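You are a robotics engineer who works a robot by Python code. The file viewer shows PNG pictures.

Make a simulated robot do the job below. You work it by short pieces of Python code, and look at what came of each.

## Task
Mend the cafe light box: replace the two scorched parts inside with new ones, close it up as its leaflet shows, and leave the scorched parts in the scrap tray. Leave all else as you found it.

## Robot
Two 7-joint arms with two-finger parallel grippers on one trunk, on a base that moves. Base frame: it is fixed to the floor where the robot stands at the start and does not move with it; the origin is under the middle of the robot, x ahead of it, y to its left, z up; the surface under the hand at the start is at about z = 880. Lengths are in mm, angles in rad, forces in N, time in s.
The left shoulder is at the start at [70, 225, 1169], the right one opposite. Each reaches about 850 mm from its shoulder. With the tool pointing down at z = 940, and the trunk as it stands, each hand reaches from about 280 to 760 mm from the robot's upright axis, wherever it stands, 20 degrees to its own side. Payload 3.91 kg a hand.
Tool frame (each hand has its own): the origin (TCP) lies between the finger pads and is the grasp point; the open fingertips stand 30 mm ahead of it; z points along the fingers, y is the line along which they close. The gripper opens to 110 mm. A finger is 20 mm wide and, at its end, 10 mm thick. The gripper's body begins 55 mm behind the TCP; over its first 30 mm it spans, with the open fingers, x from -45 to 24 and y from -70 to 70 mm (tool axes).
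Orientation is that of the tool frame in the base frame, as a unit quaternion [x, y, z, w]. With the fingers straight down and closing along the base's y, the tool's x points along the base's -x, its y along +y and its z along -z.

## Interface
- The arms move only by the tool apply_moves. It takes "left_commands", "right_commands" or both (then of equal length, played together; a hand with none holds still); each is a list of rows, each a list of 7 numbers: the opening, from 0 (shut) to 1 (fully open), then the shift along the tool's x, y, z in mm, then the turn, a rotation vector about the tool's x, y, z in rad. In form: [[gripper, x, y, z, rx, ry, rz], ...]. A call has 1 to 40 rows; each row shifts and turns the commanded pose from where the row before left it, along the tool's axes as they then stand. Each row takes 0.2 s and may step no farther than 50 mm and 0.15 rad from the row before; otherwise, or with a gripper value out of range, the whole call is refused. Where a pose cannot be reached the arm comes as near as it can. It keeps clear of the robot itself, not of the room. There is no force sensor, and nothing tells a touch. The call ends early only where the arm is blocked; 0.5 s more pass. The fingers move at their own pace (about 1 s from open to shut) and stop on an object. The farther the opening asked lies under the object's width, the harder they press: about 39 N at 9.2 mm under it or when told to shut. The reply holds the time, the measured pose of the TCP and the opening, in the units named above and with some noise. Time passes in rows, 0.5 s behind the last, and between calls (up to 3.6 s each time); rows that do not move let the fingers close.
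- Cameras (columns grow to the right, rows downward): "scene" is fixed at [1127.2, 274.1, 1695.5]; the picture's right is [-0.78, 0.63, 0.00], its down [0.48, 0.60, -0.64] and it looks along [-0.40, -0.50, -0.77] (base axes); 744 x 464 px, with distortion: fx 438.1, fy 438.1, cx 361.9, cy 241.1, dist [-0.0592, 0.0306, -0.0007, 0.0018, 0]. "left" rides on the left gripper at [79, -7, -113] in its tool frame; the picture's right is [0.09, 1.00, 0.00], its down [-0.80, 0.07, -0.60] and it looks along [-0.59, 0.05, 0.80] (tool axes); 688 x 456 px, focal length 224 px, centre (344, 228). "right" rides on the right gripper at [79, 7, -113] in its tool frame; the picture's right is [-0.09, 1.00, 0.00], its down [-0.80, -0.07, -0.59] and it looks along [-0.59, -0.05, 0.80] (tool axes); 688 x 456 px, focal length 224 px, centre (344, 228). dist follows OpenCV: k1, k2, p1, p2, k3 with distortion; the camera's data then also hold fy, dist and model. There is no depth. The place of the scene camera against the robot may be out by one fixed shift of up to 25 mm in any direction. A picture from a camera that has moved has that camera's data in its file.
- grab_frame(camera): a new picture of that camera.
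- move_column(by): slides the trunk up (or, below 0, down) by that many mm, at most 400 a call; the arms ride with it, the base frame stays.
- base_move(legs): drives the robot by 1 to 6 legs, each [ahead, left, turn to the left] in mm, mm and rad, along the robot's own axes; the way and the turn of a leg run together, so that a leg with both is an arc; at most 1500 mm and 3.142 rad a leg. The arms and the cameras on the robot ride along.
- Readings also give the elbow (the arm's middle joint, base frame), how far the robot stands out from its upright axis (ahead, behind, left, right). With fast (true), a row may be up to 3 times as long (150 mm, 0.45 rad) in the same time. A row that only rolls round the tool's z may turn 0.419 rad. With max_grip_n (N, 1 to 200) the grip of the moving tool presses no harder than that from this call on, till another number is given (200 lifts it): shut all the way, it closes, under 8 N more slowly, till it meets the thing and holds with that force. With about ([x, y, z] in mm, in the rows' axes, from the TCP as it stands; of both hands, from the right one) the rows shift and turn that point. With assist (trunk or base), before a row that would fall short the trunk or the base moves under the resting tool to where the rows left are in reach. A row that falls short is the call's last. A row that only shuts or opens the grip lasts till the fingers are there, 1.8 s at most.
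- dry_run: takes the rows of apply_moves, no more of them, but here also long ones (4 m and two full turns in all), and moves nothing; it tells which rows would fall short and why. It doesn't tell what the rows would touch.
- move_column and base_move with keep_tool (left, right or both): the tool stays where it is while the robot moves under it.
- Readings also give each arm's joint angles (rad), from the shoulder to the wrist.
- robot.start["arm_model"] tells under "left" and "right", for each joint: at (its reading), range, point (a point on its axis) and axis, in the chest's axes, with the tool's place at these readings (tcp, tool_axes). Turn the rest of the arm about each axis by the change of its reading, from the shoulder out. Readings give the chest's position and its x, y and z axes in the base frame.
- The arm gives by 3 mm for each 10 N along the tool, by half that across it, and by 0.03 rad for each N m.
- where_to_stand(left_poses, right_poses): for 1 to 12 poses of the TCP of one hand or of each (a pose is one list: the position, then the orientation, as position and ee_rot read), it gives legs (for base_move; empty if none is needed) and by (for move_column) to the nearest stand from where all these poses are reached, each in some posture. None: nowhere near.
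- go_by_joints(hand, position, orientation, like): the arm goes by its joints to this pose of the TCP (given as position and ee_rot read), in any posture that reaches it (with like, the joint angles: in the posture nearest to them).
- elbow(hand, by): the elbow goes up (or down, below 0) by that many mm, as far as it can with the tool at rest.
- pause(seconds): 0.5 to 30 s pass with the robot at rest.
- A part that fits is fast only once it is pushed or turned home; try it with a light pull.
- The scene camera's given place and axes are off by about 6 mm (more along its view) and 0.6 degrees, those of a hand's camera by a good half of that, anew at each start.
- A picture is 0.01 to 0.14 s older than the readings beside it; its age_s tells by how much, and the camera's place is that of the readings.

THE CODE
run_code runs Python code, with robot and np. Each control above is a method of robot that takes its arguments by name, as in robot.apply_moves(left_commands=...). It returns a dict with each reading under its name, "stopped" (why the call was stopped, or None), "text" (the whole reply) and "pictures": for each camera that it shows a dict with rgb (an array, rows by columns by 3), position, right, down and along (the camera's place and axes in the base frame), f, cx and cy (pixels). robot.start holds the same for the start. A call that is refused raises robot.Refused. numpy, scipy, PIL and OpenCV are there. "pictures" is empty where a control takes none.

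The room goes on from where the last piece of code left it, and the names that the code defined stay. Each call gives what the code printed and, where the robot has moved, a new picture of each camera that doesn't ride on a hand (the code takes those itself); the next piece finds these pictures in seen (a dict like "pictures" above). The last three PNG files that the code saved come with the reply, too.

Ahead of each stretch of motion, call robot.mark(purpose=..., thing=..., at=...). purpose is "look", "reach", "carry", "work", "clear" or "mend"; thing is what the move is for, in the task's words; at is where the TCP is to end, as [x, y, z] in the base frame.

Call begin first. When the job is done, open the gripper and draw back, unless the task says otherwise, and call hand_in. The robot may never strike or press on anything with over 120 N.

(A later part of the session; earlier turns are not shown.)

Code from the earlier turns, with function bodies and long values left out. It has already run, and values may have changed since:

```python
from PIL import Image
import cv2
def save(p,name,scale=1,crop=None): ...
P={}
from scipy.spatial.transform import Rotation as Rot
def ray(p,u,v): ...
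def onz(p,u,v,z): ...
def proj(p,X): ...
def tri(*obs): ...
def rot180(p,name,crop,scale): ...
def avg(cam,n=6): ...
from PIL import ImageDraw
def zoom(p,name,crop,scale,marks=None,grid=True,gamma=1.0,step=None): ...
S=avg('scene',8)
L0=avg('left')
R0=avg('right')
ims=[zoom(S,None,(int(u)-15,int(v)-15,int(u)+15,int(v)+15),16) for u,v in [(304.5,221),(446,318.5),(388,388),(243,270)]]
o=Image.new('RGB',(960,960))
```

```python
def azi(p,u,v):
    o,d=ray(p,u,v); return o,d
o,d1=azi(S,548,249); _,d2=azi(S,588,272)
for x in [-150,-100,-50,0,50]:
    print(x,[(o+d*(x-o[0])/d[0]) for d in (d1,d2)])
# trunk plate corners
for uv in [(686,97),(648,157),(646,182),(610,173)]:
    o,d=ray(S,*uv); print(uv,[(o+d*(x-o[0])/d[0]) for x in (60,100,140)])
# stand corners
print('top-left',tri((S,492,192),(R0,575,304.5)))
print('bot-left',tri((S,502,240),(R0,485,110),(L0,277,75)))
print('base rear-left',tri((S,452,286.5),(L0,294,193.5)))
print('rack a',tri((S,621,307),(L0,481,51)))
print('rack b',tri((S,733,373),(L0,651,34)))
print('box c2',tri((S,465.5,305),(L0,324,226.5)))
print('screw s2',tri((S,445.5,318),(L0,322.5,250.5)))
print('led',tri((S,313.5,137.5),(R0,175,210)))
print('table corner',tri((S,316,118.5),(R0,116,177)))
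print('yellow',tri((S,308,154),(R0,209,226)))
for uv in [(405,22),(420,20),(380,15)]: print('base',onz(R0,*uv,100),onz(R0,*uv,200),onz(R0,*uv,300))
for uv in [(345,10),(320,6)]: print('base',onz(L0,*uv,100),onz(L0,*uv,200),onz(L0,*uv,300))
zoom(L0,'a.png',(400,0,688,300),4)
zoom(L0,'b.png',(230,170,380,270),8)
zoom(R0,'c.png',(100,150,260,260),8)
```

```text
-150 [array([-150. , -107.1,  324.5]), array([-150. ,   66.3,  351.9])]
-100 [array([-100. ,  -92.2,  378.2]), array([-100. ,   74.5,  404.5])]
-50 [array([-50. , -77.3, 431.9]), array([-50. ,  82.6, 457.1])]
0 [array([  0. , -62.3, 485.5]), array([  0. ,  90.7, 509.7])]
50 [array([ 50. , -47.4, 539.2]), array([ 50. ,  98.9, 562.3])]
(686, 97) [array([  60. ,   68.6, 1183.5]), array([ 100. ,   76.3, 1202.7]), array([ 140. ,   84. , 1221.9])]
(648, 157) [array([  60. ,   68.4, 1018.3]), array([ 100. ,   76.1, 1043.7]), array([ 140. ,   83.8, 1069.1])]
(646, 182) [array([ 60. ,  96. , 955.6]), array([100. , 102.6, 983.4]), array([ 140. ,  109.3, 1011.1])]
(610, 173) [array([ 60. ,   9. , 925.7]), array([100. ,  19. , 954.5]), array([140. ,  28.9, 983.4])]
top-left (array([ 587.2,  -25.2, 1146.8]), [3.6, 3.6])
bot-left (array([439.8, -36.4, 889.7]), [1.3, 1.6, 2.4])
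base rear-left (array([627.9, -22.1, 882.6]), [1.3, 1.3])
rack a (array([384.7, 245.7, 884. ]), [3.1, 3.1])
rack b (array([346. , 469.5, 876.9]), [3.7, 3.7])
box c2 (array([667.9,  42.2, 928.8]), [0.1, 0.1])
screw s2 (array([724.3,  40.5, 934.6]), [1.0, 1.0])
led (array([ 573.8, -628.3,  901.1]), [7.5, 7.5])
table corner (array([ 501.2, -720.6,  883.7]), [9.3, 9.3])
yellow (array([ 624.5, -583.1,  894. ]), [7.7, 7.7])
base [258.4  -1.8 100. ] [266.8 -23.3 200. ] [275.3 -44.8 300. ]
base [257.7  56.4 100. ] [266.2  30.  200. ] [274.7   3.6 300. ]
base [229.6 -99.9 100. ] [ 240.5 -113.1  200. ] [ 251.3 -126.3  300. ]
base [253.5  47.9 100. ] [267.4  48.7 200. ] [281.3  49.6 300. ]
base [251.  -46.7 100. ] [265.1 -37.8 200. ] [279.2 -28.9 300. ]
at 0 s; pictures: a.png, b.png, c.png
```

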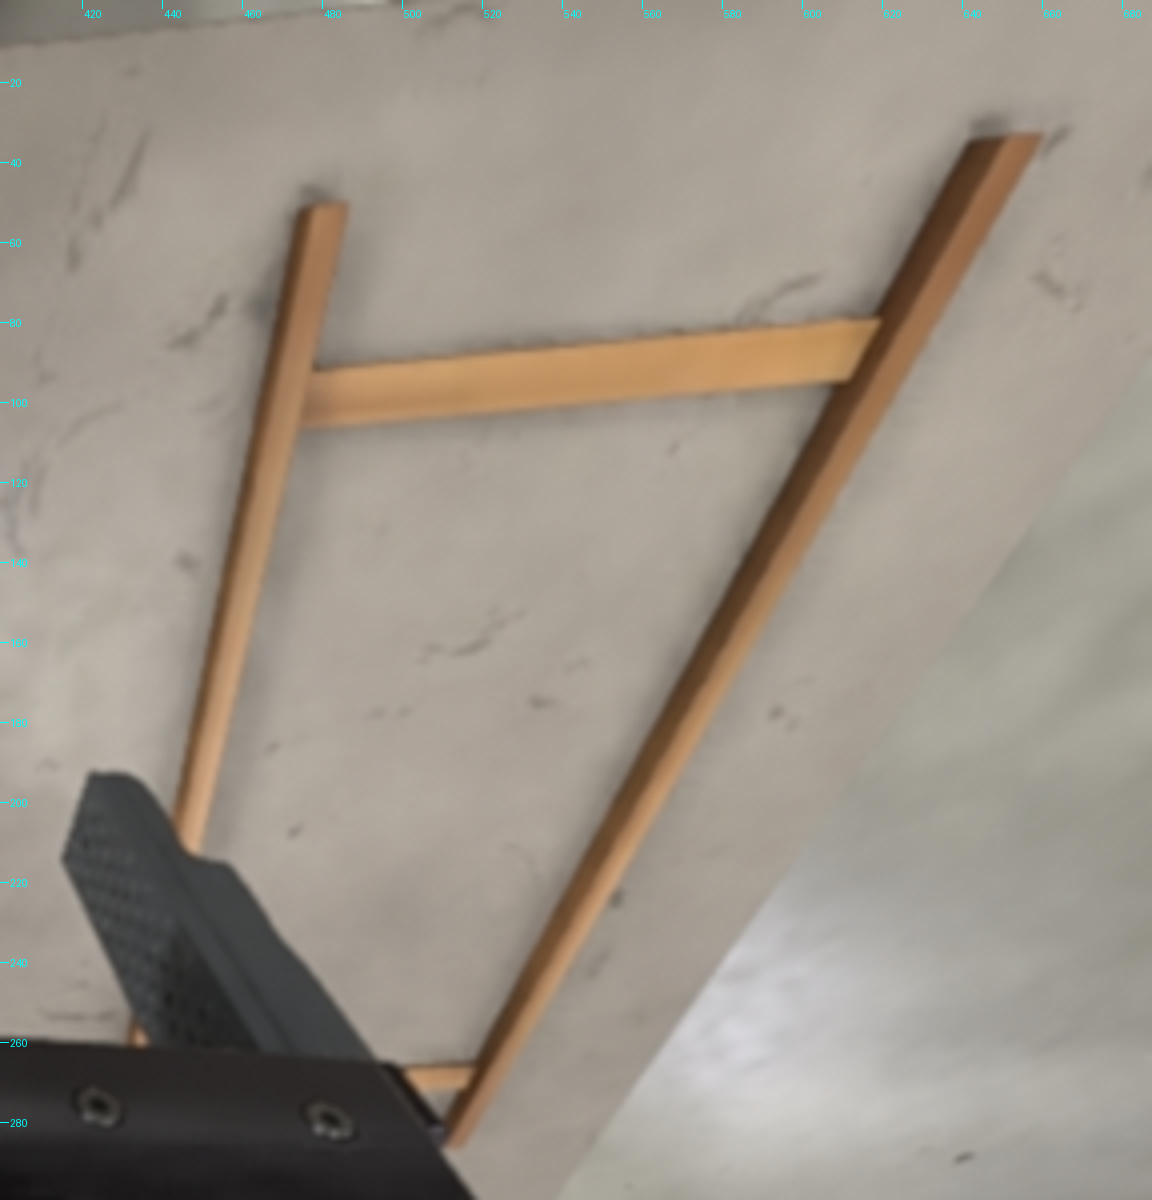

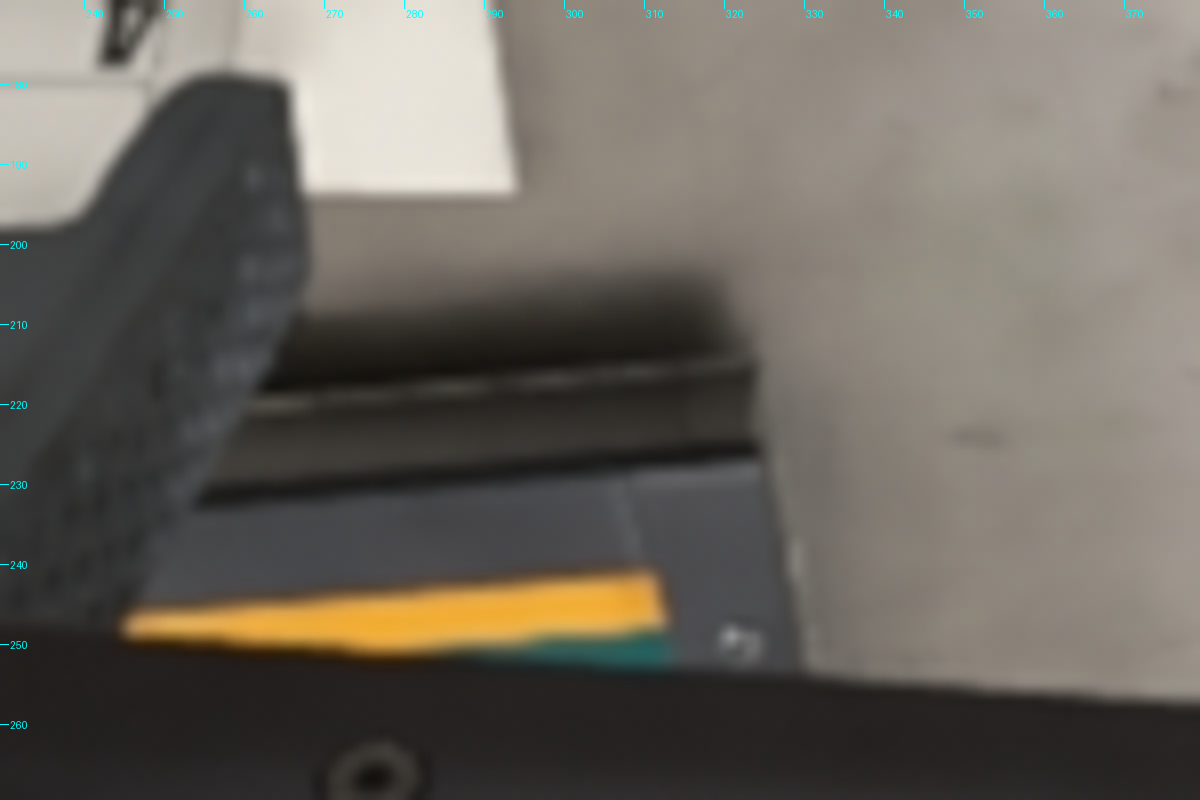

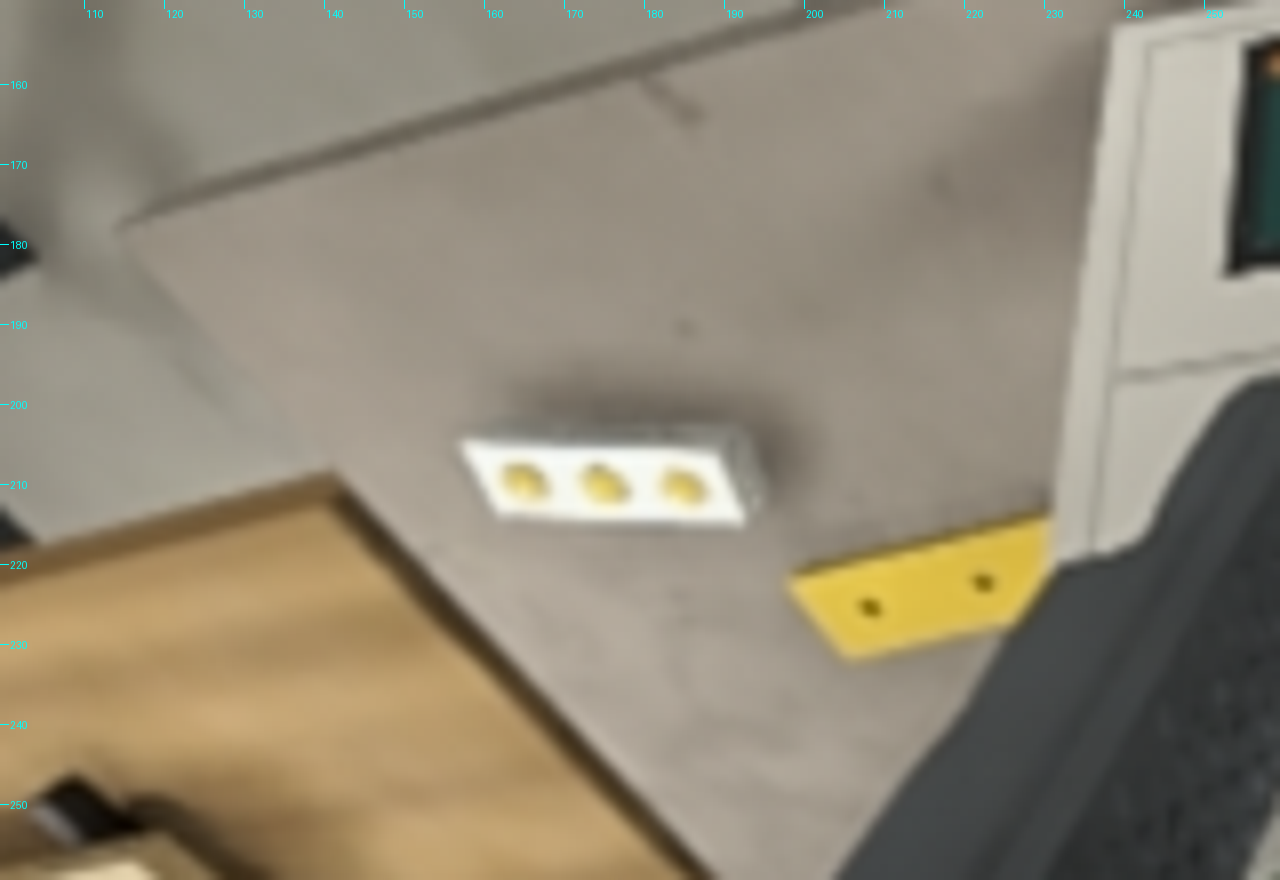

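```python
AM=robot.start['arm_model']
TH=np.radians(10.3)
def Rz(a): return Rot.from_rotvec([0,0,a]).as_matrix()
def Rv(v): return Rot.from_rotvec(v).as_matrix()
RT=Rz(TH); EU,EW,EZ=RT[:,0],RT[:,1],np.array([0,0,1.])
def W(u,w,z): return RT@np.array([u,w,z],float)
def U(X): return np.array(X,float)@RT
def fk(h,q,full=False):
    m=AM[h]; R=np.eye(3); t=np.zeros(3); pts=[];axs=[]
    for i in range(7):
        a=np.array(m['axis'][i]); a=a/np.linalg.norm(a); p=np.array(m['point'][i])
        pts.append(R@p+t); axs.append(R@a)
        Ri=Rv(a*(q[i]-m['at'][i])); t=R@(p-Ri@p)+t; R=R@Ri
    Rt=R@Rot.from_matrix(np.array(m['tool_axes']).T).as_matrix(); pt=R@np.array(m['tcp'])+t
    return (pt,Rt,np.array(pts),np.array(axs)) if full else (pt,Rt)
def ik(h,q0,p,R,it=60,wmid=0.0):
    q=np.array(q0,float); rg=np.array(AM[h]['range'])
    for _ in range(it):
        pt,Rt,pts,axs=fk(h,q,True)
        e=np.r_[(p-pt)/300,Rot.from_matrix(R@Rt.T).as_rotvec()]
        if np.linalg.norm(e)<1e-4: break
        J=np.vstack([np.cross(axs,pt-pts).T/300,axs.T]); act=np.ones(7,bool)
        for k in range(4):
            Jm=J*act; dq=Jm.T@np.linalg.solve(Jm@Jm.T+1e-4*np.eye(6),e)
            bad=((q+dq<rg[:,0])&(q<=rg[:,0]+1e-6)|(q+dq>rg[:,1])&(q>=rg[:,1]-1e-6))&act
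            if not bad.any(): break
            act&=~bad
        s=min(1,0.2/np.abs(dq).max()); q=np.clip(q+s*dq,rg[:,0],rg[:,1])
    return q,np.linalg.norm(e[:3])*300,np.linalg.norm(e[3:])
def down(yaw,tilt=None):
    # tool pointing down; yaw 0: camera toward the robot (table axes)
    R=Rz(TH+yaw)@np.diag([-1.,1,-1])
    return R if tilt is None else Rv(tilt)@R
ST=dict(robot.start)
for h in ['left','right']:
    p,R=fk(h,ST[h+'_joint angles']); C=np.array(ST['chest axes']).T
    print(h,C@p+ST['chest position'],ST[h+'_position'])
print('rack far',U(onz(L0,513,285,896)),U(onz(L0,480,51,896)),U(onz(L0,653,33.5,896)))
print('rack S',U(onz(S,621,307,896)),U(onz(S,733,373,896)),U(onz(S,530,463,896)))
print('left end',U(onz(L0,688,88,880)),U(onz(L0,540,298,880)))
print('front edge',U(onz(L0,400,11,880)),U(onz(L0,0,55,880)),U(onz(R0,116,177,880)),U(onz(R0,688,8,880)))
print('stand',U([587.2,-25.2,1146.8]),U(onz(S,334.5,94,1146)),U(onz(S,326,189,882)),U(onz(S,452,287,882)),U(onz(R0,239,153,886)),U(onz(R0,485,110,886)))
for uv in [(406,140),(418,0)]:
    o,d=ray(S,*uv); print('pillar',[U(o+d*(z-o[2])/d[2]) for z in (0,300,600,900,1200)])
for uv in [(25,222)]:
    o,d=ray(S,*uv); print('roll',[U(o+d*(z-o[2])/d[2]) for z in (1100,1200,1300,1400,1500)])
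zoom(L0,'a.png',(0,270,260,456),5,gamma=0.8)
zoom(R0,'b.png',(0,0,688,260),2,gamma=0.8)
zoom(S,'c.png',(0,150,340,464),3,gamma=0.8)
```

```text
left [ 490.5   67.2 1160.2] [495.6, 65.4, 1159.5]
right [ 433.9 -262.2 1175.4] [438.7, -263.2, 1174.2]
rack far [917.  373.6 896. ] [423.2 162.6 896. ] [425.4 377.6 896. ]
rack S [431.2 174.2 896. ] [437.8 395.6 896. ] [838.7 168.1 896. ]
left end [496.3 491.1 880. ] [1003.5  486.4  880. ]
front edge [373.   58.4 880. ] [ 367.  -491.5  880. ] [ 364.2 -788.5  880. ] [374.  137.3 880. ]
stand [ 573.2 -129.8 1146.8] [ 519.9 -563.2 1146. ] [ 568.8 -565.6  882. ] [ 614.3 -134.7  882. ] [ 385.1 -531.5  886. ] [ 429.1 -112.6  886. ]
pillar [array([ -717.4, -1180.3,     0. ]), array([-385.5, -959.4,  300. ]), array([ -53.7, -738.5,  600. ]), array([ 278.1, -517.6,  900. ]), array([ 610. , -296.7, 1200. ])]
pillar [array([-2535.9, -2402.8,     0. ]), array([-1882.3, -1965.6,   300. ]), array([-1228.7, -1528.4,   600. ]), array([ -575.1, -1091.2,   900. ]), array([  78.5, -654. , 1200. ])]
roll [array([1162.2, -769.1, 1100. ]), array([1161.5, -628.5, 1200. ]), array([1160.8, -487.9, 1300. ]), array([1160.1, -347.3, 1400. ]), array([1159.4, -206.7, 1500. ])]
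at 0 s; pictures: a.png, b.png, c.png
```

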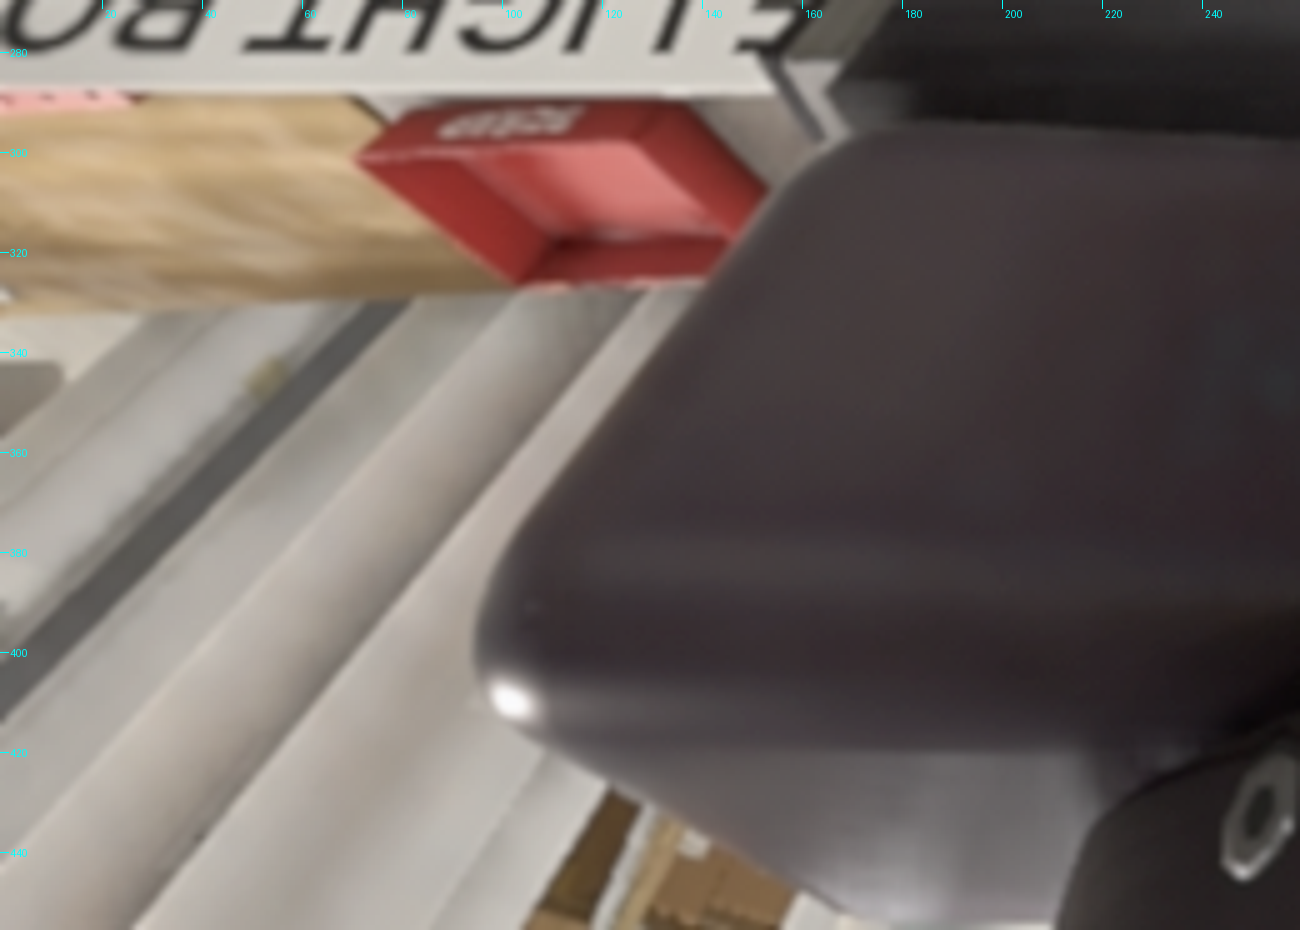

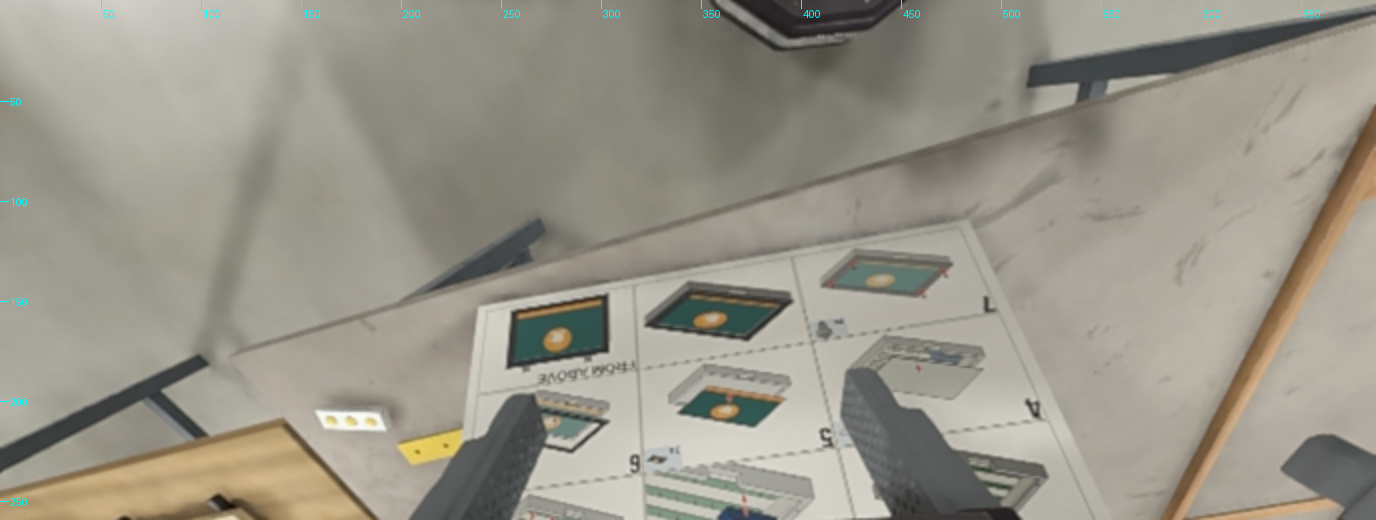

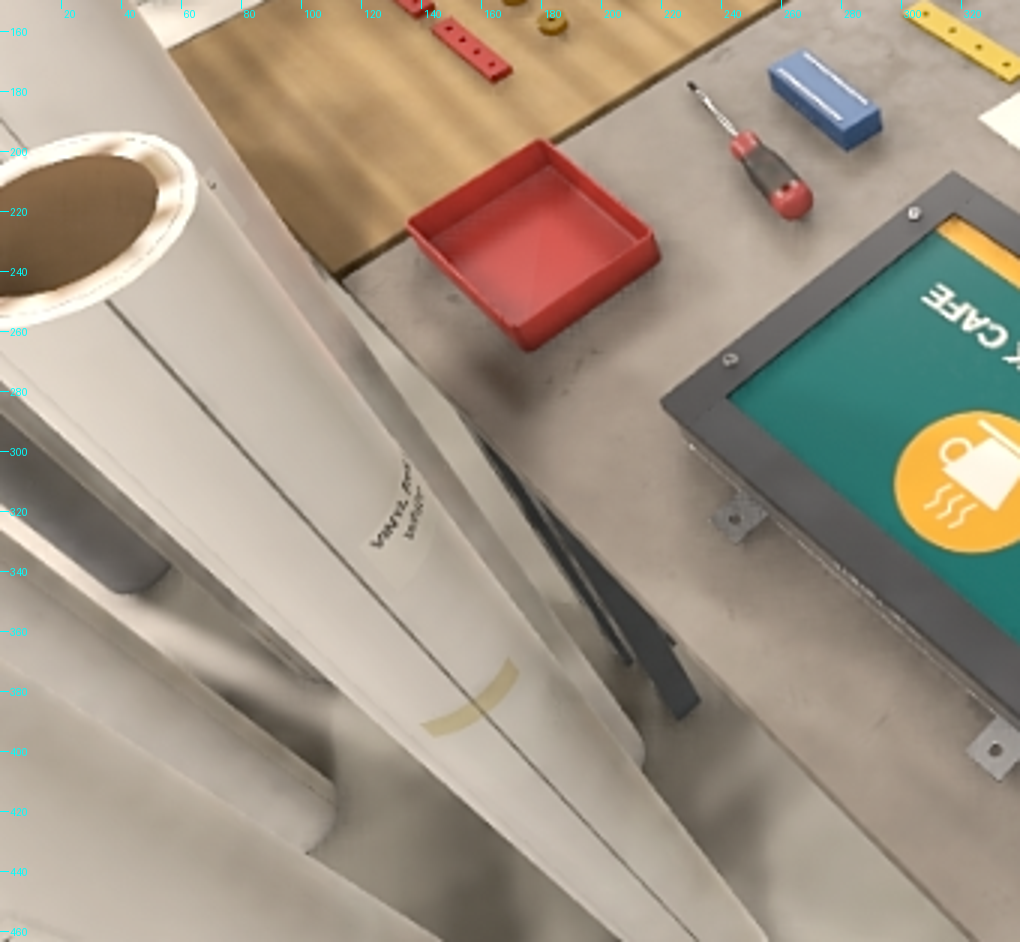

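```python
def upd(r):
    for k,v in r.items():
        if k not in('pictures',): ST[k]=v
    if r.get('stopped'): print('STOPPED',r['stopped'])
    return r
robot.mark(purpose='reach',thing='screwdriver',at=[841,-540,1050])
r=upd(robot.move_column(by=150)); print(r['text'])
L1=avg('left'); R1=avg('right')
rot180(R1,'a.png',(240,110,540,300),5)
rot180(L1,'b.png',(20,80,320,270),5)
```

```text
clock: 2.4
left_position: [495.6, 66.2, 1306.9]
left_ee_rot: [0.0, 1.0, 0.0, -0.002]
left_finger_gap: 110.0
left_joint angles: [2.48, 0.173, -2.105, 1.405, -1.463, 0.925, 2.601]
left_elbow: [260.6, 260.9, 1547.5]
right_position: [438.4, -263.7, 1324.4]
right_ee_rot: [0.0, 1.0, 0.002, 0.0]
right_finger_gap: 110.0
right_joint angles: [-0.284, 2.553, 0.651, 1.765, -1.464, 0.932, 2.304]
right_elbow: [157.4, -378.0, 1563.4]
trunk travel left (down, up): [-814.0, 126.0]
robot x, y, heading: [-3.0, 3.4, 0.0]
stands out: [548.0, 265.0, 334.0, 463.0]
chest position: [5.5, -0.8, 1318.5]
chest axes: [[1.0, 0.0, -0.0041], [0.0, 1.0, 0.0009], [0.0041, -0.0009, 1.0]]
at 2 s; pictures: scene, a.png, b.png
```

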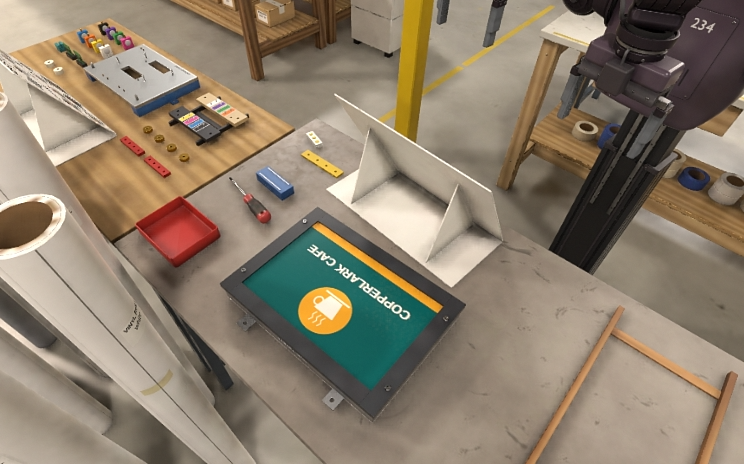

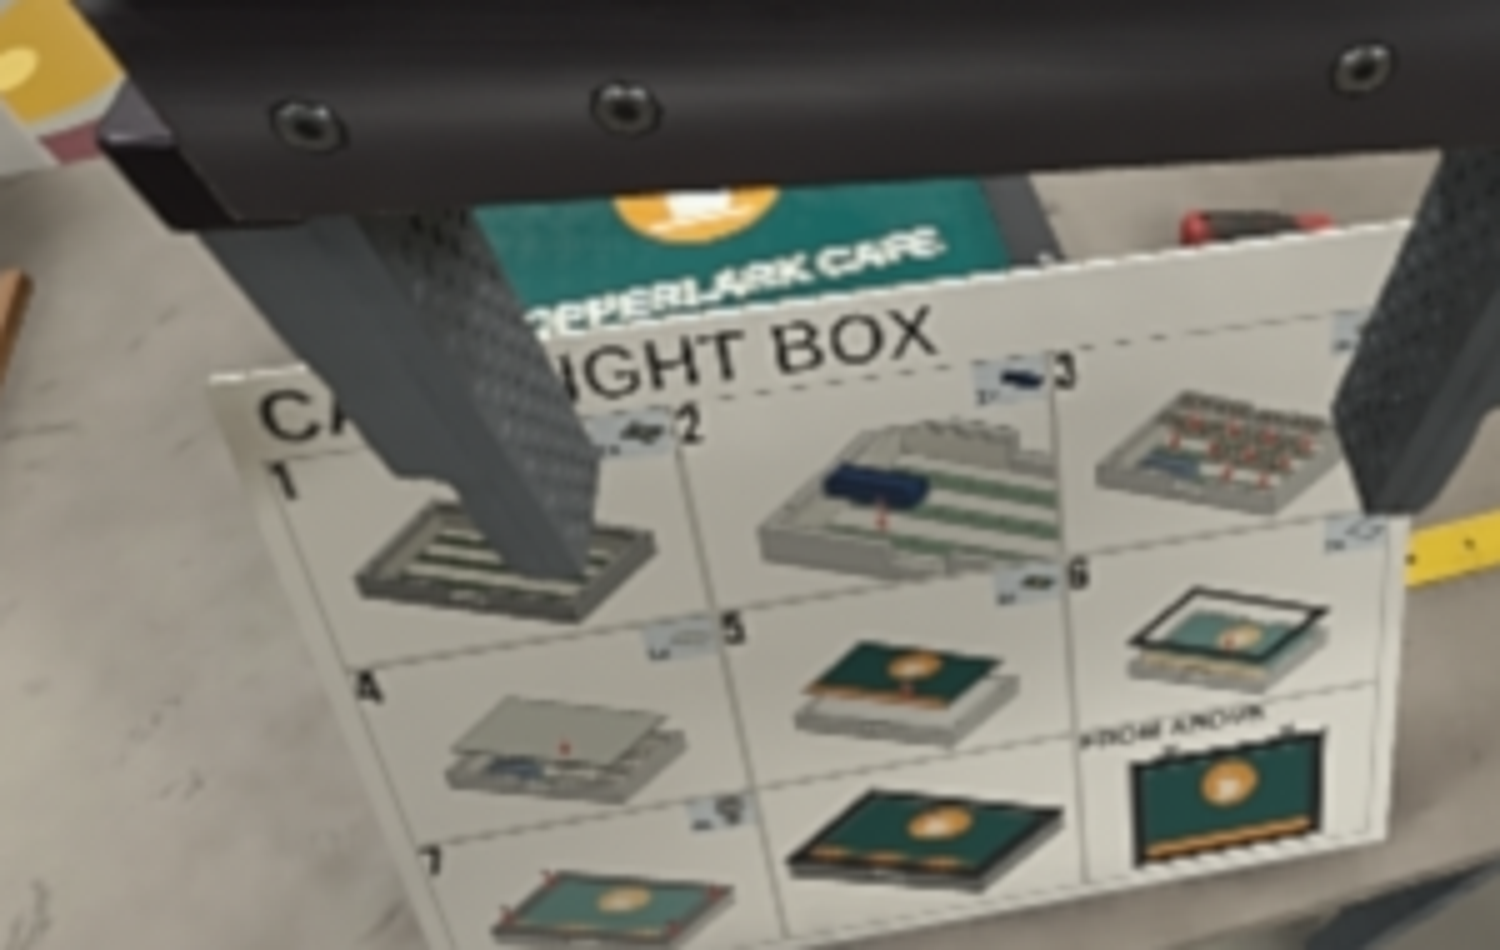

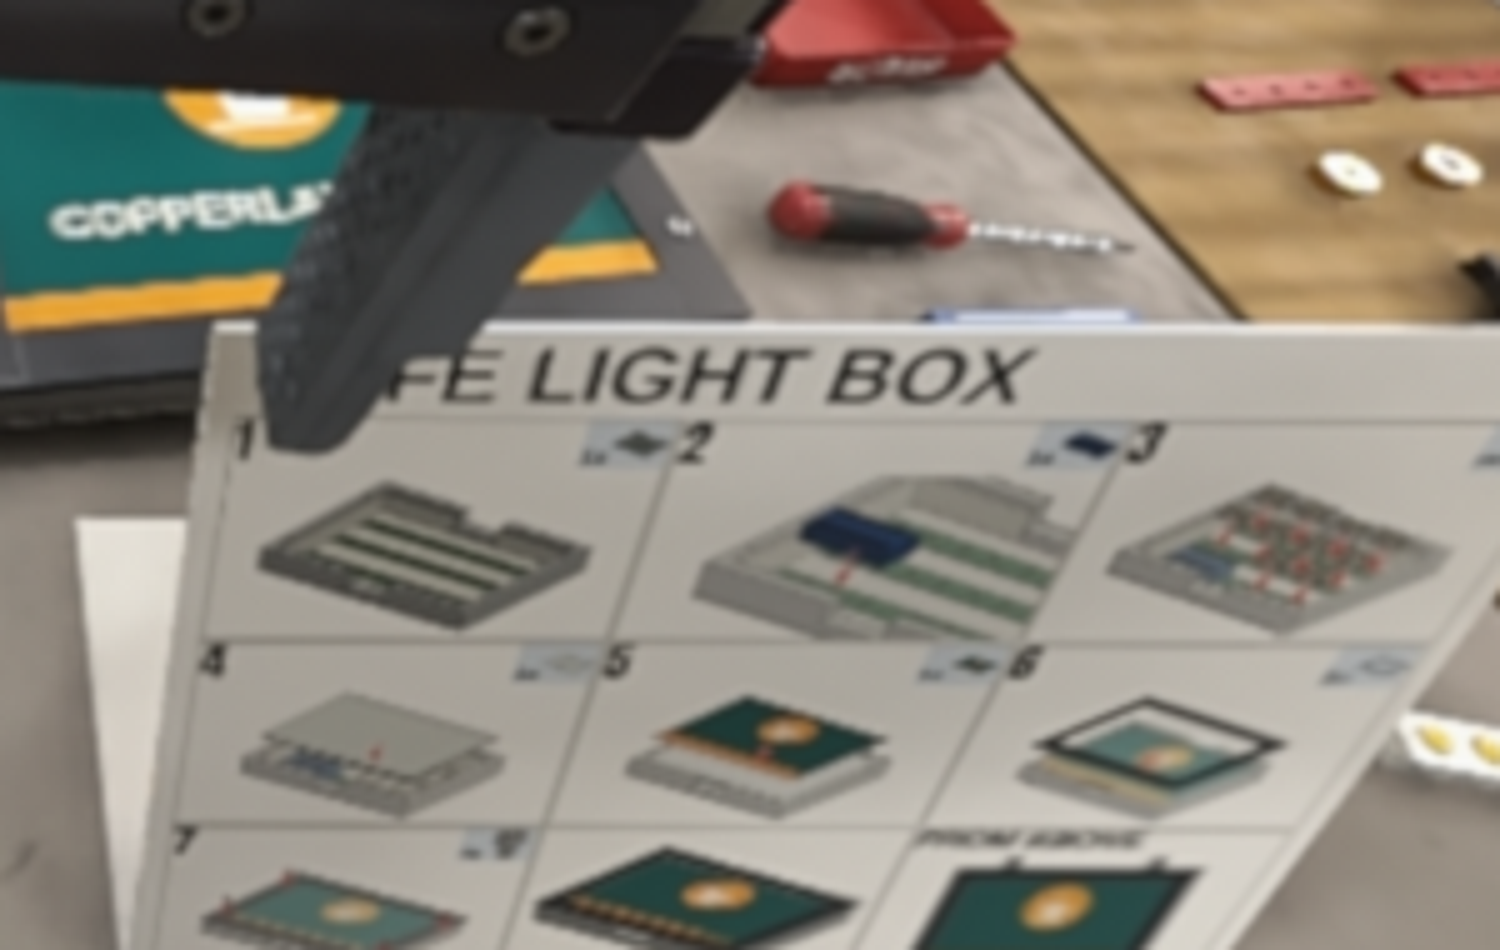

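```python
def chest_at(u,w,z,head=TH):
    return W(u,w,0)+Rz(head)@np.array([12.,-4,0])+[0,0,z], Rz(head)
def chest_now():
    C=Rot.from_matrix(np.array(ST['chest axes']).T).as_matrix()
    return np.array(ST['chest position'])+C@np.array([5.,0,0]),C
# leaflet stand as a point cloud (table axes)
def _quad(a,b,c,d,n=22,m=14):
    s,t=np.meshgrid(np.linspace(0,1,n),np.linspace(0,1,m)); s=s.reshape(-1,1);t=t.reshape(-1,1)
    a,b,c,d=map(np.array,(a,b,c,d)); return (a*(1-s)+b*s)*(1-t)+(d*(1-s)+c*s)*t
STAND=np.vstack([_quad([429,-113,885],[385,-535,885],[522,-560,1147],[573,-130,1147],44,30),
  _quad([535,-205,1090],[535,-205,1090],[605,-215,885],[440,-195,885],10,20),_quad([502,-470,1090],[502,-470,1090],[577,-485,885],[400,-460,885],10,20)])@RT.T
def segd(Pc,a,b):
    ab=b-a; t=np.clip((Pc-a)@ab/(ab@ab),0,1); return np.linalg.norm(Pc-a-t[:,None]*ab,axis=1).min()
def boxd(Pl,lo,hi): return np.linalg.norm(np.maximum(0,np.maximum(np.array(lo)-Pl,Pl-np.array(hi))),axis=1).min()
def hand_clear(p,R,cloud=None):
    Pl=((STAND if cloud is None else cloud)-p)@R
    return min(boxd(Pl,[-45,-75,-125],[35,75,-55]),boxd(Pl,[60,-25,-145],[110,25,-95]),boxd(Pl,[-10,-70,-55],[10,70,30]))
def arm_pts(h,q,ch):
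    c,C=ch; pt,Rt,pts,axs=fk(h,q,True); return pts@C.T+c,C@pt+c,C@Rt
def arm_clear(h,q,ch):
    pts,p,R=arm_pts(h,q,ch)
    return min(segd(STAND,pts[1],pts[3])-60,segd(STAND,pts[3],pts[4])-50,segd(STAND,pts[4],pts[5])-50,segd(STAND,pts[5],pts[6])-48),hand_clear(p,R)
def ikw(h,q0,p,R,ch,**k):
    c,C=ch; return ik(h,q0,C.T@(p-c),C.T@R,**k)
rng=np.random.default_rng(0)
def postures(h,p,R,ch,n=40):
    rg=np.array(AM[h]['range']); out=[]
    for _ in range(n):
        q,e1,e2=ikw(h,rng.uniform(rg[:,0],rg[:,1]),p,R,ch)
        if e1<1 and e2<0.01: out.append(q)
    return out
def show(h,q,ch,tag=''):
    pts,p,R=arm_pts(h,q,ch); a,b=arm_clear(h,q,ch)
    print(tag,' '.join(f'{x:5.2f}' for x in q),'elbow',U(pts[3]).round(),'clear arm %.0f hand %.0f'%(a,b))
ch=chest_at(320,-370,1318)
ql=ST['left_joint angles']; qr=ST['right_joint angles']
for n,(u,w) in dict(nl=(718,-90),fl=(903,-90),fr=(903,-490),nr=(718,-490)).items():
    q,e1,e2=ikw('left',ql,W(u,w,1110),down(0),ch); show('left',q,ch,f'{n} {e1:.0f} {e2:.2f}')
q,e1,e2=ikw('right',qr,W(740,-670,905),down(np.pi/2),ch); show('right',q,ch,f'sd cam-right {e1:.0f} {e2:.2f}')
q,e1,e2=ikw('right',qr,W(740,-670,905),down(-np.pi/2),ch); show('right',q,ch,f'sd cam-left {e1:.0f} {e2:.2f}')
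print(U(down(np.pi/2)[:,0]))
for h in ['left','right']:
  for n,(u,yaw) in dict(front=(655,np.pi/2),back=(970,np.pi/2)).items():
    print(h,n)
    ch2=chest_at(320,-290,1318)
    for q in postures(h,W(u,-290,935),down(yaw),ch2,12): show(h,q,ch2)
```

```text
nl 0 0.00  2.41  1.06 -2.36  2.16 -1.34  0.30  2.55 elbow [ 514.  107. 1427.] clear arm 132 hand 69
fl 0 0.00  2.14  0.53 -2.43  1.36 -1.14  0.59  2.31 elbow [ 628.   -7. 1450.] clear arm 176 hand 228
fr 11 0.04  1.95 -0.40 -2.31  0.77 -1.11  0.88  2.83 elbow [ 654. -279. 1407.] clear arm 156 hand 252
nr 23 0.09  1.84 -0.17 -1.71  1.34 -1.47  0.35  3.00 elbow [ 680. -217. 1395.] clear arm 150 hand 120
sd cam-right 0 0.00 -1.13  2.46  0.33  1.89 -0.59  0.08  1.03 elbow [ 620. -781. 1405.] clear arm 154 hand 179
sd cam-left 53 0.19 -0.03  0.44  0.09  1.71 -1.47 -1.13  3.00 elbow [ 410. -727. 1048.] clear arm 100 hand 157
[-0. -1.  0.]
left front
  1.28  0.27 -1.69  1.87 -1.46 -0.33 -1.54 elbow [ 679.   -7. 1231.] clear arm 53 hand 37
left back
code6:29: RuntimeWarning: divide by zero encountered in scalar divide
  s=min(1,0.2/np.abs(dq).max()); q=np.clip(q+s*dq,rg[:,0],rg[:,1])
  0.94 -0.27 -0.21  0.55 -0.30 -1.51  2.21 elbow [ 642. -152. 1165.] clear arm -8 hand 303
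  1.23 -0.27 -0.34  0.07 -0.73 -1.22  2.63 elbow [ 676. -153. 1242.] clear arm 59 hand 303
right front
  1.42  0.22 -1.84  1.88 -1.32 -0.23  1.65 elbow [ 691. -564. 1271.] clear arm 53 hand 37
  1.53  0.18 -1.95  1.90 -1.21 -0.15  1.70 elbow [ 696. -554. 1301.] clear arm 52 hand 37
right back
  1.01 -0.40 -0.16  0.40  0.54 -1.43 -1.68 elbow [ 642. -399. 1189.] clear arm 26 hand 303
  0.92 -0.31 -0.22  0.56  0.03 -1.52 -1.22 elbow [ 637. -421. 1164.] clear arm 9 hand 303
at 2 s; pictures: none, as the robot has not moved
```

```python
from scipy.optimize import least_squares
def _res(h,q,p,R):
    pt,Rt,pts,axs=fk(h,q,True)
    e=np.r_[(pt-p)/300,Rot.from_matrix(Rt@R.T).as_rotvec()]
    J=np.vstack([np.cross(axs,pt-pts).T/300,axs.T]); return e,J
_AX={h:np.array(AM[h]['axis'])/np.linalg.norm(AM[h]['axis'],axis=1)[:,None] for h in AM}
_PT={h:np.array(AM[h]['point']) for h in AM}; _AT={h:np.array(AM[h]['at']) for h in AM}
_K={h:[np.array([[0,-a[2],a[1]],[a[2],0,-a[0]],[-a[1],a[0],0]]) for a in _AX[h]] for h in AM}
_RT={h:Rot.from_matrix(np.array(AM[h]['tool_axes']).T).as_matrix() for h in AM}
def fk(h,q,full=False):
    R=np.eye(3); t=np.zeros(3); pts=np.zeros((7,3));axs=np.zeros((7,3)); I=np.eye(3)
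    for i in range(7):
        p=_PT[h][i]; pts[i]=R@p+t; axs[i]=R@_AX[h][i]; a=q[i]-_AT[h][i]; K=_K[h][i]
        Ri=I+np.sin(a)*K+(1-np.cos(a))*(K@K); t=R@(p-Ri@p)+t; R=R@Ri
    Rt=R@_RT[h]; pt=R@np.array(AM[h]['tcp'])+t
    return (pt,Rt,pts,axs) if full else (pt,Rt)
def ik(h,q0,p,R,it=60,marg=0.0):
    rg=np.array(AM[h]['range'])+[marg,-marg]; q=np.clip(np.array(q0,float),rg[:,0],rg[:,1])
    for _ in range(it):
        e,J=_res(h,q,p,R)
        if np.linalg.norm(e)<2e-4: break
        act=np.ones(7,bool); fix=np.zeros(7)
        for k in range(5):
            Jm=J*act; dq=Jm.T@np.linalg.solve(Jm@Jm.T+(1e-4+0.02*e@e)*np.eye(6),-e-J@fix)+fix
            s=min(1,0.25/max(1e-9,np.abs(dq).max()))
            bad=((q+s*dq<rg[:,0]-1e-9)|(q+s*dq>rg[:,1]+1e-9))&act
            if not bad.any(): break
            fix[bad]=(np.clip(q+s*dq,rg[:,0],rg[:,1])-q)[bad]; act&=~bad
        q=np.clip(q+s*dq,rg[:,0],rg[:,1])
    return q,np.linalg.norm(e[:3])*300,np.linalg.norm(e[3:])
def follow(h,q,poses,ch,verbose=True,every=1):
    out=[];mc=[1e9,1e9];me=[0,0]
    for i,(p,R) in enumerate(poses):
        q,e1,e2=ikw(h,q,p,R,ch); out.append(q); c=arm_clear(h,q,ch); mc=np.minimum(mc,c); me=np.maximum(me,[e1,e2])
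        if verbose and (i%every==0 or i==len(poses)-1): show(h,q,ch,f'{i} err {e1:.0f} {e2:.2f}')
    return q,mc,me
def lerp(A,B,n):
    dv=Rot.from_matrix(A[1].T@B[1]).as_rotvec()
    return [(A[0]+(B[0]-A[0])*t,A[1]@Rv(dv*t)) for t in np.linspace(0,1,n+1)[1:]]
for (u0,w0,hd,z) in [(310,-370,-5,1318),(310,-350,-15,1318),(300,-370,-10,1318)]:
    ch=chest_at(u0,w0,z,np.radians(hd)); print('stand',u0,w0,hd)
    q=ST['left_joint angles']; A=arm_pts('left',q,ch)[1:]
    Rm=A[1]@Rv([0,0,0])
    for n,(u,w) in dict(nr=(718,-490),fr=(903,-490),fl=(903,-90),nl=(718,-90)).items():
        B=(W(u,w,1110),down(np.radians(hd)-TH+1.5)); q,mc,me=follow('left',q,lerp(A,B,8),ch,False); A=B; show('left',q,ch,f'{n} {me}')
    q=ST['right_joint angles']; A=arm_pts('right',q,ch)[1:]
    B=(W(740,-670,905),down(np.pi/2-0.17)); q,mc,me=follow('right',q,lerp(A,B,10),ch,False); show('right',q,ch,f'sd {me} {mc}')
```

```text
stand 310 -370 -5
nr [197.1   0.6]  1.47 -0.40 -2.57  0.03 -1.47  1.21  3.00 elbow [ 669. -370. 1275.] clear arm 88 hand 287
fr [179.5   0.6]  1.58 -0.40 -2.57  0.03 -1.47  1.03  3.00 elbow [ 672. -371. 1305.] clear arm 104 hand 320
fl [158.6   0.6]  1.52  0.37 -2.57  0.03 -1.47  1.06  2.81 elbow [ 742. -155. 1289.] clear arm 98 hand 373
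nl [285.1   0.2]  1.34  0.50 -2.57  0.03 -1.47  1.21  2.66 elbow [ 728. -116. 1242.] clear arm 72 hand 346
sd [55.4  0.1] [170.4 152.3] -1.15  2.57  0.57  1.85 -0.66  0.13  1.07 elbow [ 517. -823. 1409.] clear arm 170 hand 160
stand 310 -350 -15
nr [165.6   0.7]  1.82 -0.10 -2.57  0.63 -1.47  1.31  3.00 elbow [ 722. -344. 1375.] clear arm 127 hand 301
fr [160.4   0.6]  1.56 -0.14 -2.57  0.03 -1.47  1.12  3.00 elbow [ 719. -357. 1300.] clear arm 105 hand 371
fl [168.    0.3]  1.49  0.57 -2.57  0.03 -1.47  1.10  2.60 elbow [ 772. -153. 1282.] clear arm 99 hand 399
nl [303.2   0.3]  1.24  0.72 -2.57  0.03 -1.47  1.33  2.42 elbow [ 751. -102. 1229.] clear arm 73 hand 348
sd [97.5  0.2] [154.9 129.9] -1.15  2.57  0.67  1.86 -0.67  0.13  0.94 elbow [ 436. -831. 1410.] clear arm 155 hand 135
stand 300 -370 -10
nr [167.1   0.7]  1.77 -0.15 -2.57  0.53 -1.47  1.31  3.00 elbow [ 704. -343. 1360.] clear arm 127 hand 300
fr [176.3   0.6]  1.57 -0.18 -2.57  0.03 -1.47  1.13  3.00 elbow [ 702. -352. 1302.] clear arm 104 hand 361
fl [147.2   0.3]  1.52  0.49 -2.57  0.03 -1.47  1.07  2.69 elbow [ 747. -159. 1288.] clear arm 98 hand 376
nl [285.    0.2]  1.31  0.63 -2.57  0.03 -1.47  1.26  2.53 elbow [ 730. -114. 1239.] clear arm 72 hand 337
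sd [83.8  0.2] [162.9 140.7] -1.15  2.57  0.64  1.85 -0.67  0.13  1.01 elbow [ 467. -838. 1410.] clear arm 163 hand 145
at 2 s; pictures: none, as the robot has not moved
```

```python
def margin(h,q,n=6):
    rg=np.array(AM[h]['range']); return np.minimum(q-rg[:,0],rg[:,1]-q)[:n].min()
def postures(h,p,R,ch,n=40,freeyaw=False):
    rg=np.array(AM[h]['range']); out=[]
    for _ in range(n):
        RR=R@Rz(rng.uniform(-np.pi,np.pi)) if freeyaw else R
        q,e1,e2=ikw(h,rng.uniform(rg[:,0],rg[:,1]),p,RR,ch,it=40)
        if e1<1 and e2<0.01: out.append(q)
    out.sort(key=lambda q:(q[2]>0,q[0]))
    res=[]
    for q in out:
        if not res or np.abs(q[:6]-res[-1][:6]).max()>0.25: res.append(q)
    return res
ch=chest_at(310,-370,1318,np.radians(-5))
for n,(u,w) in dict(nr=(718,-490),fr=(903,-490),fl=(903,-90),nl=(718,-90)).items():
    print('left',n)
    for q in postures('left',W(u,w,1110),down(0),ch,60,True): show('left',q,ch,'%.2f'%margin('left',q))
print('right sd')
for q in postures('right',W(740,-670,905),down(np.pi/2-0.17),ch,80): show('right',q,ch,'%.2f'%margin('right',q))
print('right sd other')
for q in postures('right',W(740,-670,905),down(-np.pi/2-0.17),ch,80): show('right',q,ch,'%.2f'%margin('right',q))
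```

```text
left nr
0.00  1.84  0.23 -1.69  1.75 -1.47  0.25 -0.31 elbow [ 733. -203. 1396.] clear arm 137 hand 117
0.34  2.34  0.06 -2.23  1.86 -0.79  0.58 -0.34 elbow [ 660. -233. 1519.] clear arm 151 hand 105
0.08  2.57 -0.14 -2.49  1.90 -0.30  0.68 -1.16 elbow [ 596. -275. 1558.] clear arm 151 hand 108
left fr
0.00  1.82  0.03 -1.92  0.90 -1.47  0.41 -1.86 elbow [ 723. -263. 1388.] clear arm 135 hand 286
0.17  2.06 -0.05 -2.40  1.11 -0.98  0.80  1.37 elbow [ 697. -274. 1448.] clear arm 148 hand 295
0.00  2.15 -0.10 -2.57  1.19 -0.71  0.89  0.93 elbow [ 682. -283. 1467.] clear arm 150 hand 283
left fl
0.00 -0.57  2.57 -0.04  1.66 -0.62  0.71  2.12 elbow [ 633.  -58. 1519.] clear arm 151 hand 239
0.01  2.17  1.07 -2.24  1.50 -1.46  0.28  2.60 elbow [ 644.   34. 1397.] clear arm 147 hand 228
0.05  2.33  0.99 -2.52  1.54 -1.31  0.40 -3.00 elbow [ 640.   23. 1428.] clear arm 151 hand 253
0.00 -0.98  2.07  0.91  1.50 -1.46  0.28  0.99 elbow [ 644.   34. 1396.] clear arm 147 hand 252
0.25 -0.73  2.21  0.48  1.56 -1.22  0.47  1.03 elbow [ 639.   14. 1446.] clear arm 151 hand 254
0.03 -0.57  2.53  0.00  1.66 -0.68  0.70  0.23 elbow [ 633.  -50. 1514.] clear arm 151 hand 253
0.15  1.96 -0.21  1.92  1.53  1.32  0.40 -1.53 elbow [ 699. -291. 1427.] clear arm 145 hand 252
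0.02  2.41  0.08  2.55  1.68  0.45  0.74  2.75 elbow [ 655. -197. 1531.] clear arm 151 hand 237
left nl
0.00  0.01  2.56 -0.38  2.36 -0.61  0.47  1.28 elbow [ 503.  -16. 1566.] clear arm 132 hand 77
0.17  0.12  2.29 -0.31  2.34 -0.96  0.41 -1.17 elbow [ 499.   47. 1512.] clear arm 132 hand 68
0.13  0.29  1.97 -0.28  2.31 -1.34  0.30 -1.88 elbow [ 504.   97. 1429.] clear arm 132 hand 77
0.00  2.35 -0.40  2.08  2.34  0.96  0.41 -0.67 elbow [ 616. -328. 1512.] clear arm 132 hand 67
0.14  2.58 -0.26  2.28  2.36  0.65  0.46  0.55 elbow [ 588. -281. 1561.] clear arm 132 hand 95
0.00  2.90  0.10  2.56  2.38  0.06  0.51 -0.32 elbow [ 537. -160. 1604.] clear arm 132 hand 100
right sd
0.16  0.21  0.09 -0.33  1.63  0.60 -1.85 -1.94 elbow [ 397. -652. 1030.] clear arm 46 hand 175
0.05  0.34  0.21 -0.58  1.53  1.19 -1.95 -2.32 elbow [ 423. -690. 1046.] clear arm 68 hand 175
0.01  1.07  0.62 -1.33  1.46 -1.46 -0.39  0.66 elbow [ 501. -824. 1201.] clear arm 162 hand 175
0.14  1.25  0.64 -1.60  1.49 -1.33 -0.24  0.73 elbow [ 514. -830. 1239.] clear arm 171 hand 175
0.27  1.42  0.61 -1.86  1.53 -1.19 -0.10  0.82 elbow [ 527. -828. 1276.] clear arm 177 hand 175
0.43  1.59  0.55 -2.12  1.56 -1.03  0.03  0.92 elbow [ 543. -817. 1315.] clear arm 180 hand 175
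0.08  1.81  0.39 -2.48  1.61 -0.74  0.19  1.11 elbow [ 566. -782. 1371.] clear arm 173 hand 175
0.15  0.19 -0.17  0.14  1.61 -0.74 -1.86 -1.06 elbow [ 412. -584. 1032.] clear arm -3 hand 175
0.08  0.26 -0.26  0.29  1.55 -1.10 -1.93 -0.82 elbow [ 435. -566. 1042.] clear arm -27 hand 175
right sd other
0.19  0.15 -0.03 -0.10  1.67 -0.06 -1.82  1.64 elbow [ 391. -616. 1025.] clear arm 28 hand 181
0.18  0.16 -0.09 -0.00  1.65 -0.35 -1.83  1.83 elbow [ 397. -602. 1027.] clear arm 18 hand 181
0.16  0.21  0.10 -0.34  1.63  0.62 -1.85  1.19 elbow [ 397. -653. 1030.] clear arm 47 hand 181
0.10  0.29  0.17 -0.49  1.57  1.01 -1.91  0.93 elbow [ 413. -677. 1039.] clear arm 60 hand 181
0.03  0.37  0.22 -0.62  1.51  1.26 -1.98  0.77 elbow [ 428. -696. 1049.] clear arm 72 hand 181
0.01  1.08  0.62 -1.34  1.46 -1.46 -0.38 -2.47 elbow [ 502. -824. 1203.] clear arm 162 hand 181
0.30  1.45  0.60 -1.90  1.53 -1.17 -0.08 -2.31 elbow [ 530. -827. 1283.] clear arm 178 hand 181
0.37  1.64  0.52 -2.19  1.57 -0.98  0.06 -2.19 elbow [ 547. -812. 1326.] clear arm 179 hand 181
0.06  1.82  0.37 -2.51  1.62 -0.72  0.20 -2.02 elbow [ 568. -778. 1375.] clear arm 173 hand 181
0.17  0.17 -0.13  0.06  1.64 -0.53 -1.84  1.95 elbow [ 403. -593. 1029.] clear arm 9 hand 181
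0.09  0.25 -0.25  0.27  1.56 -1.06 -1.92  2.30 elbow [ 432. -568. 1041.] clear arm -24 hand 181
0.00  0.32 -0.33  0.41  1.49 -1.33 -2.00  2.46 elbow [ 454. -553. 1053.] clear arm -42 hand 181
at 2 s; pictures: none, as the robot has not moved
```

```python
def leg_to(x,y,hd):
    x0,y0,h0=ST['robot x, y, heading']; C=np.array(ST['chest axes']); h0=np.arctan2(C[0][1],C[0][0])
    d=Rz(-h0)[:2,:2]@np.array([x-x0,y-y0]); t=hd-h0
    if abs(t)>1e-4:
        V=np.array([[np.sin(t),-(1-np.cos(t))],[1-np.cos(t),np.sin(t)]])/t; d=np.linalg.solve(V,d)
    return [float(d[0]),float(d[1]),float(t)]
tg=W(305,-370,0); lg=leg_to(tg[0],tg[1],np.radians(-5)); print(lg)
r=upd(robot.base_move(legs=[lg])); print(r['text'])
L2=avg('left'); R2=avg('right')
save(L2,'a.png',2); save(R2,'b.png',2)
```

```text
[382.66035809259705, -296.59297801420064, -0.08726646259971647]
clock: 5.4
left_position: [876.0, -288.1, 1308.5]
left_ee_rot: [0.042, 0.999, 0.001, -0.002]
left_finger_gap: 110.0
left_joint angles: [2.485, 0.18, -2.101, 1.414, -1.464, 0.923, 2.602]
left_elbow: [656.5, -71.4, 1547.4]
right_position: [792.8, -611.2, 1323.1]
right_ee_rot: [0.042, 0.999, 0.004, 0.001]
right_finger_gap: 110.0
right_joint angles: [-0.279, 2.553, 0.654, 1.77, -1.466, 0.932, 2.307]
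right_elbow: [496.8, -698.9, 1562.5]
trunk travel left (down, up): [-814.0, 126.0]
robot x, y, heading: [374.1, -309.2, -0.086]
stands out: [549.0, 265.0, 333.0, 466.0]
chest position: [382.2, -314.7, 1318.0]
chest axes: [[0.9965, -0.0828, -0.0063], [0.0828, 0.9966, 0.003], [0.006, -0.0035, 1.0]]
at 5 s; pictures: scene, a.png, b.png
```

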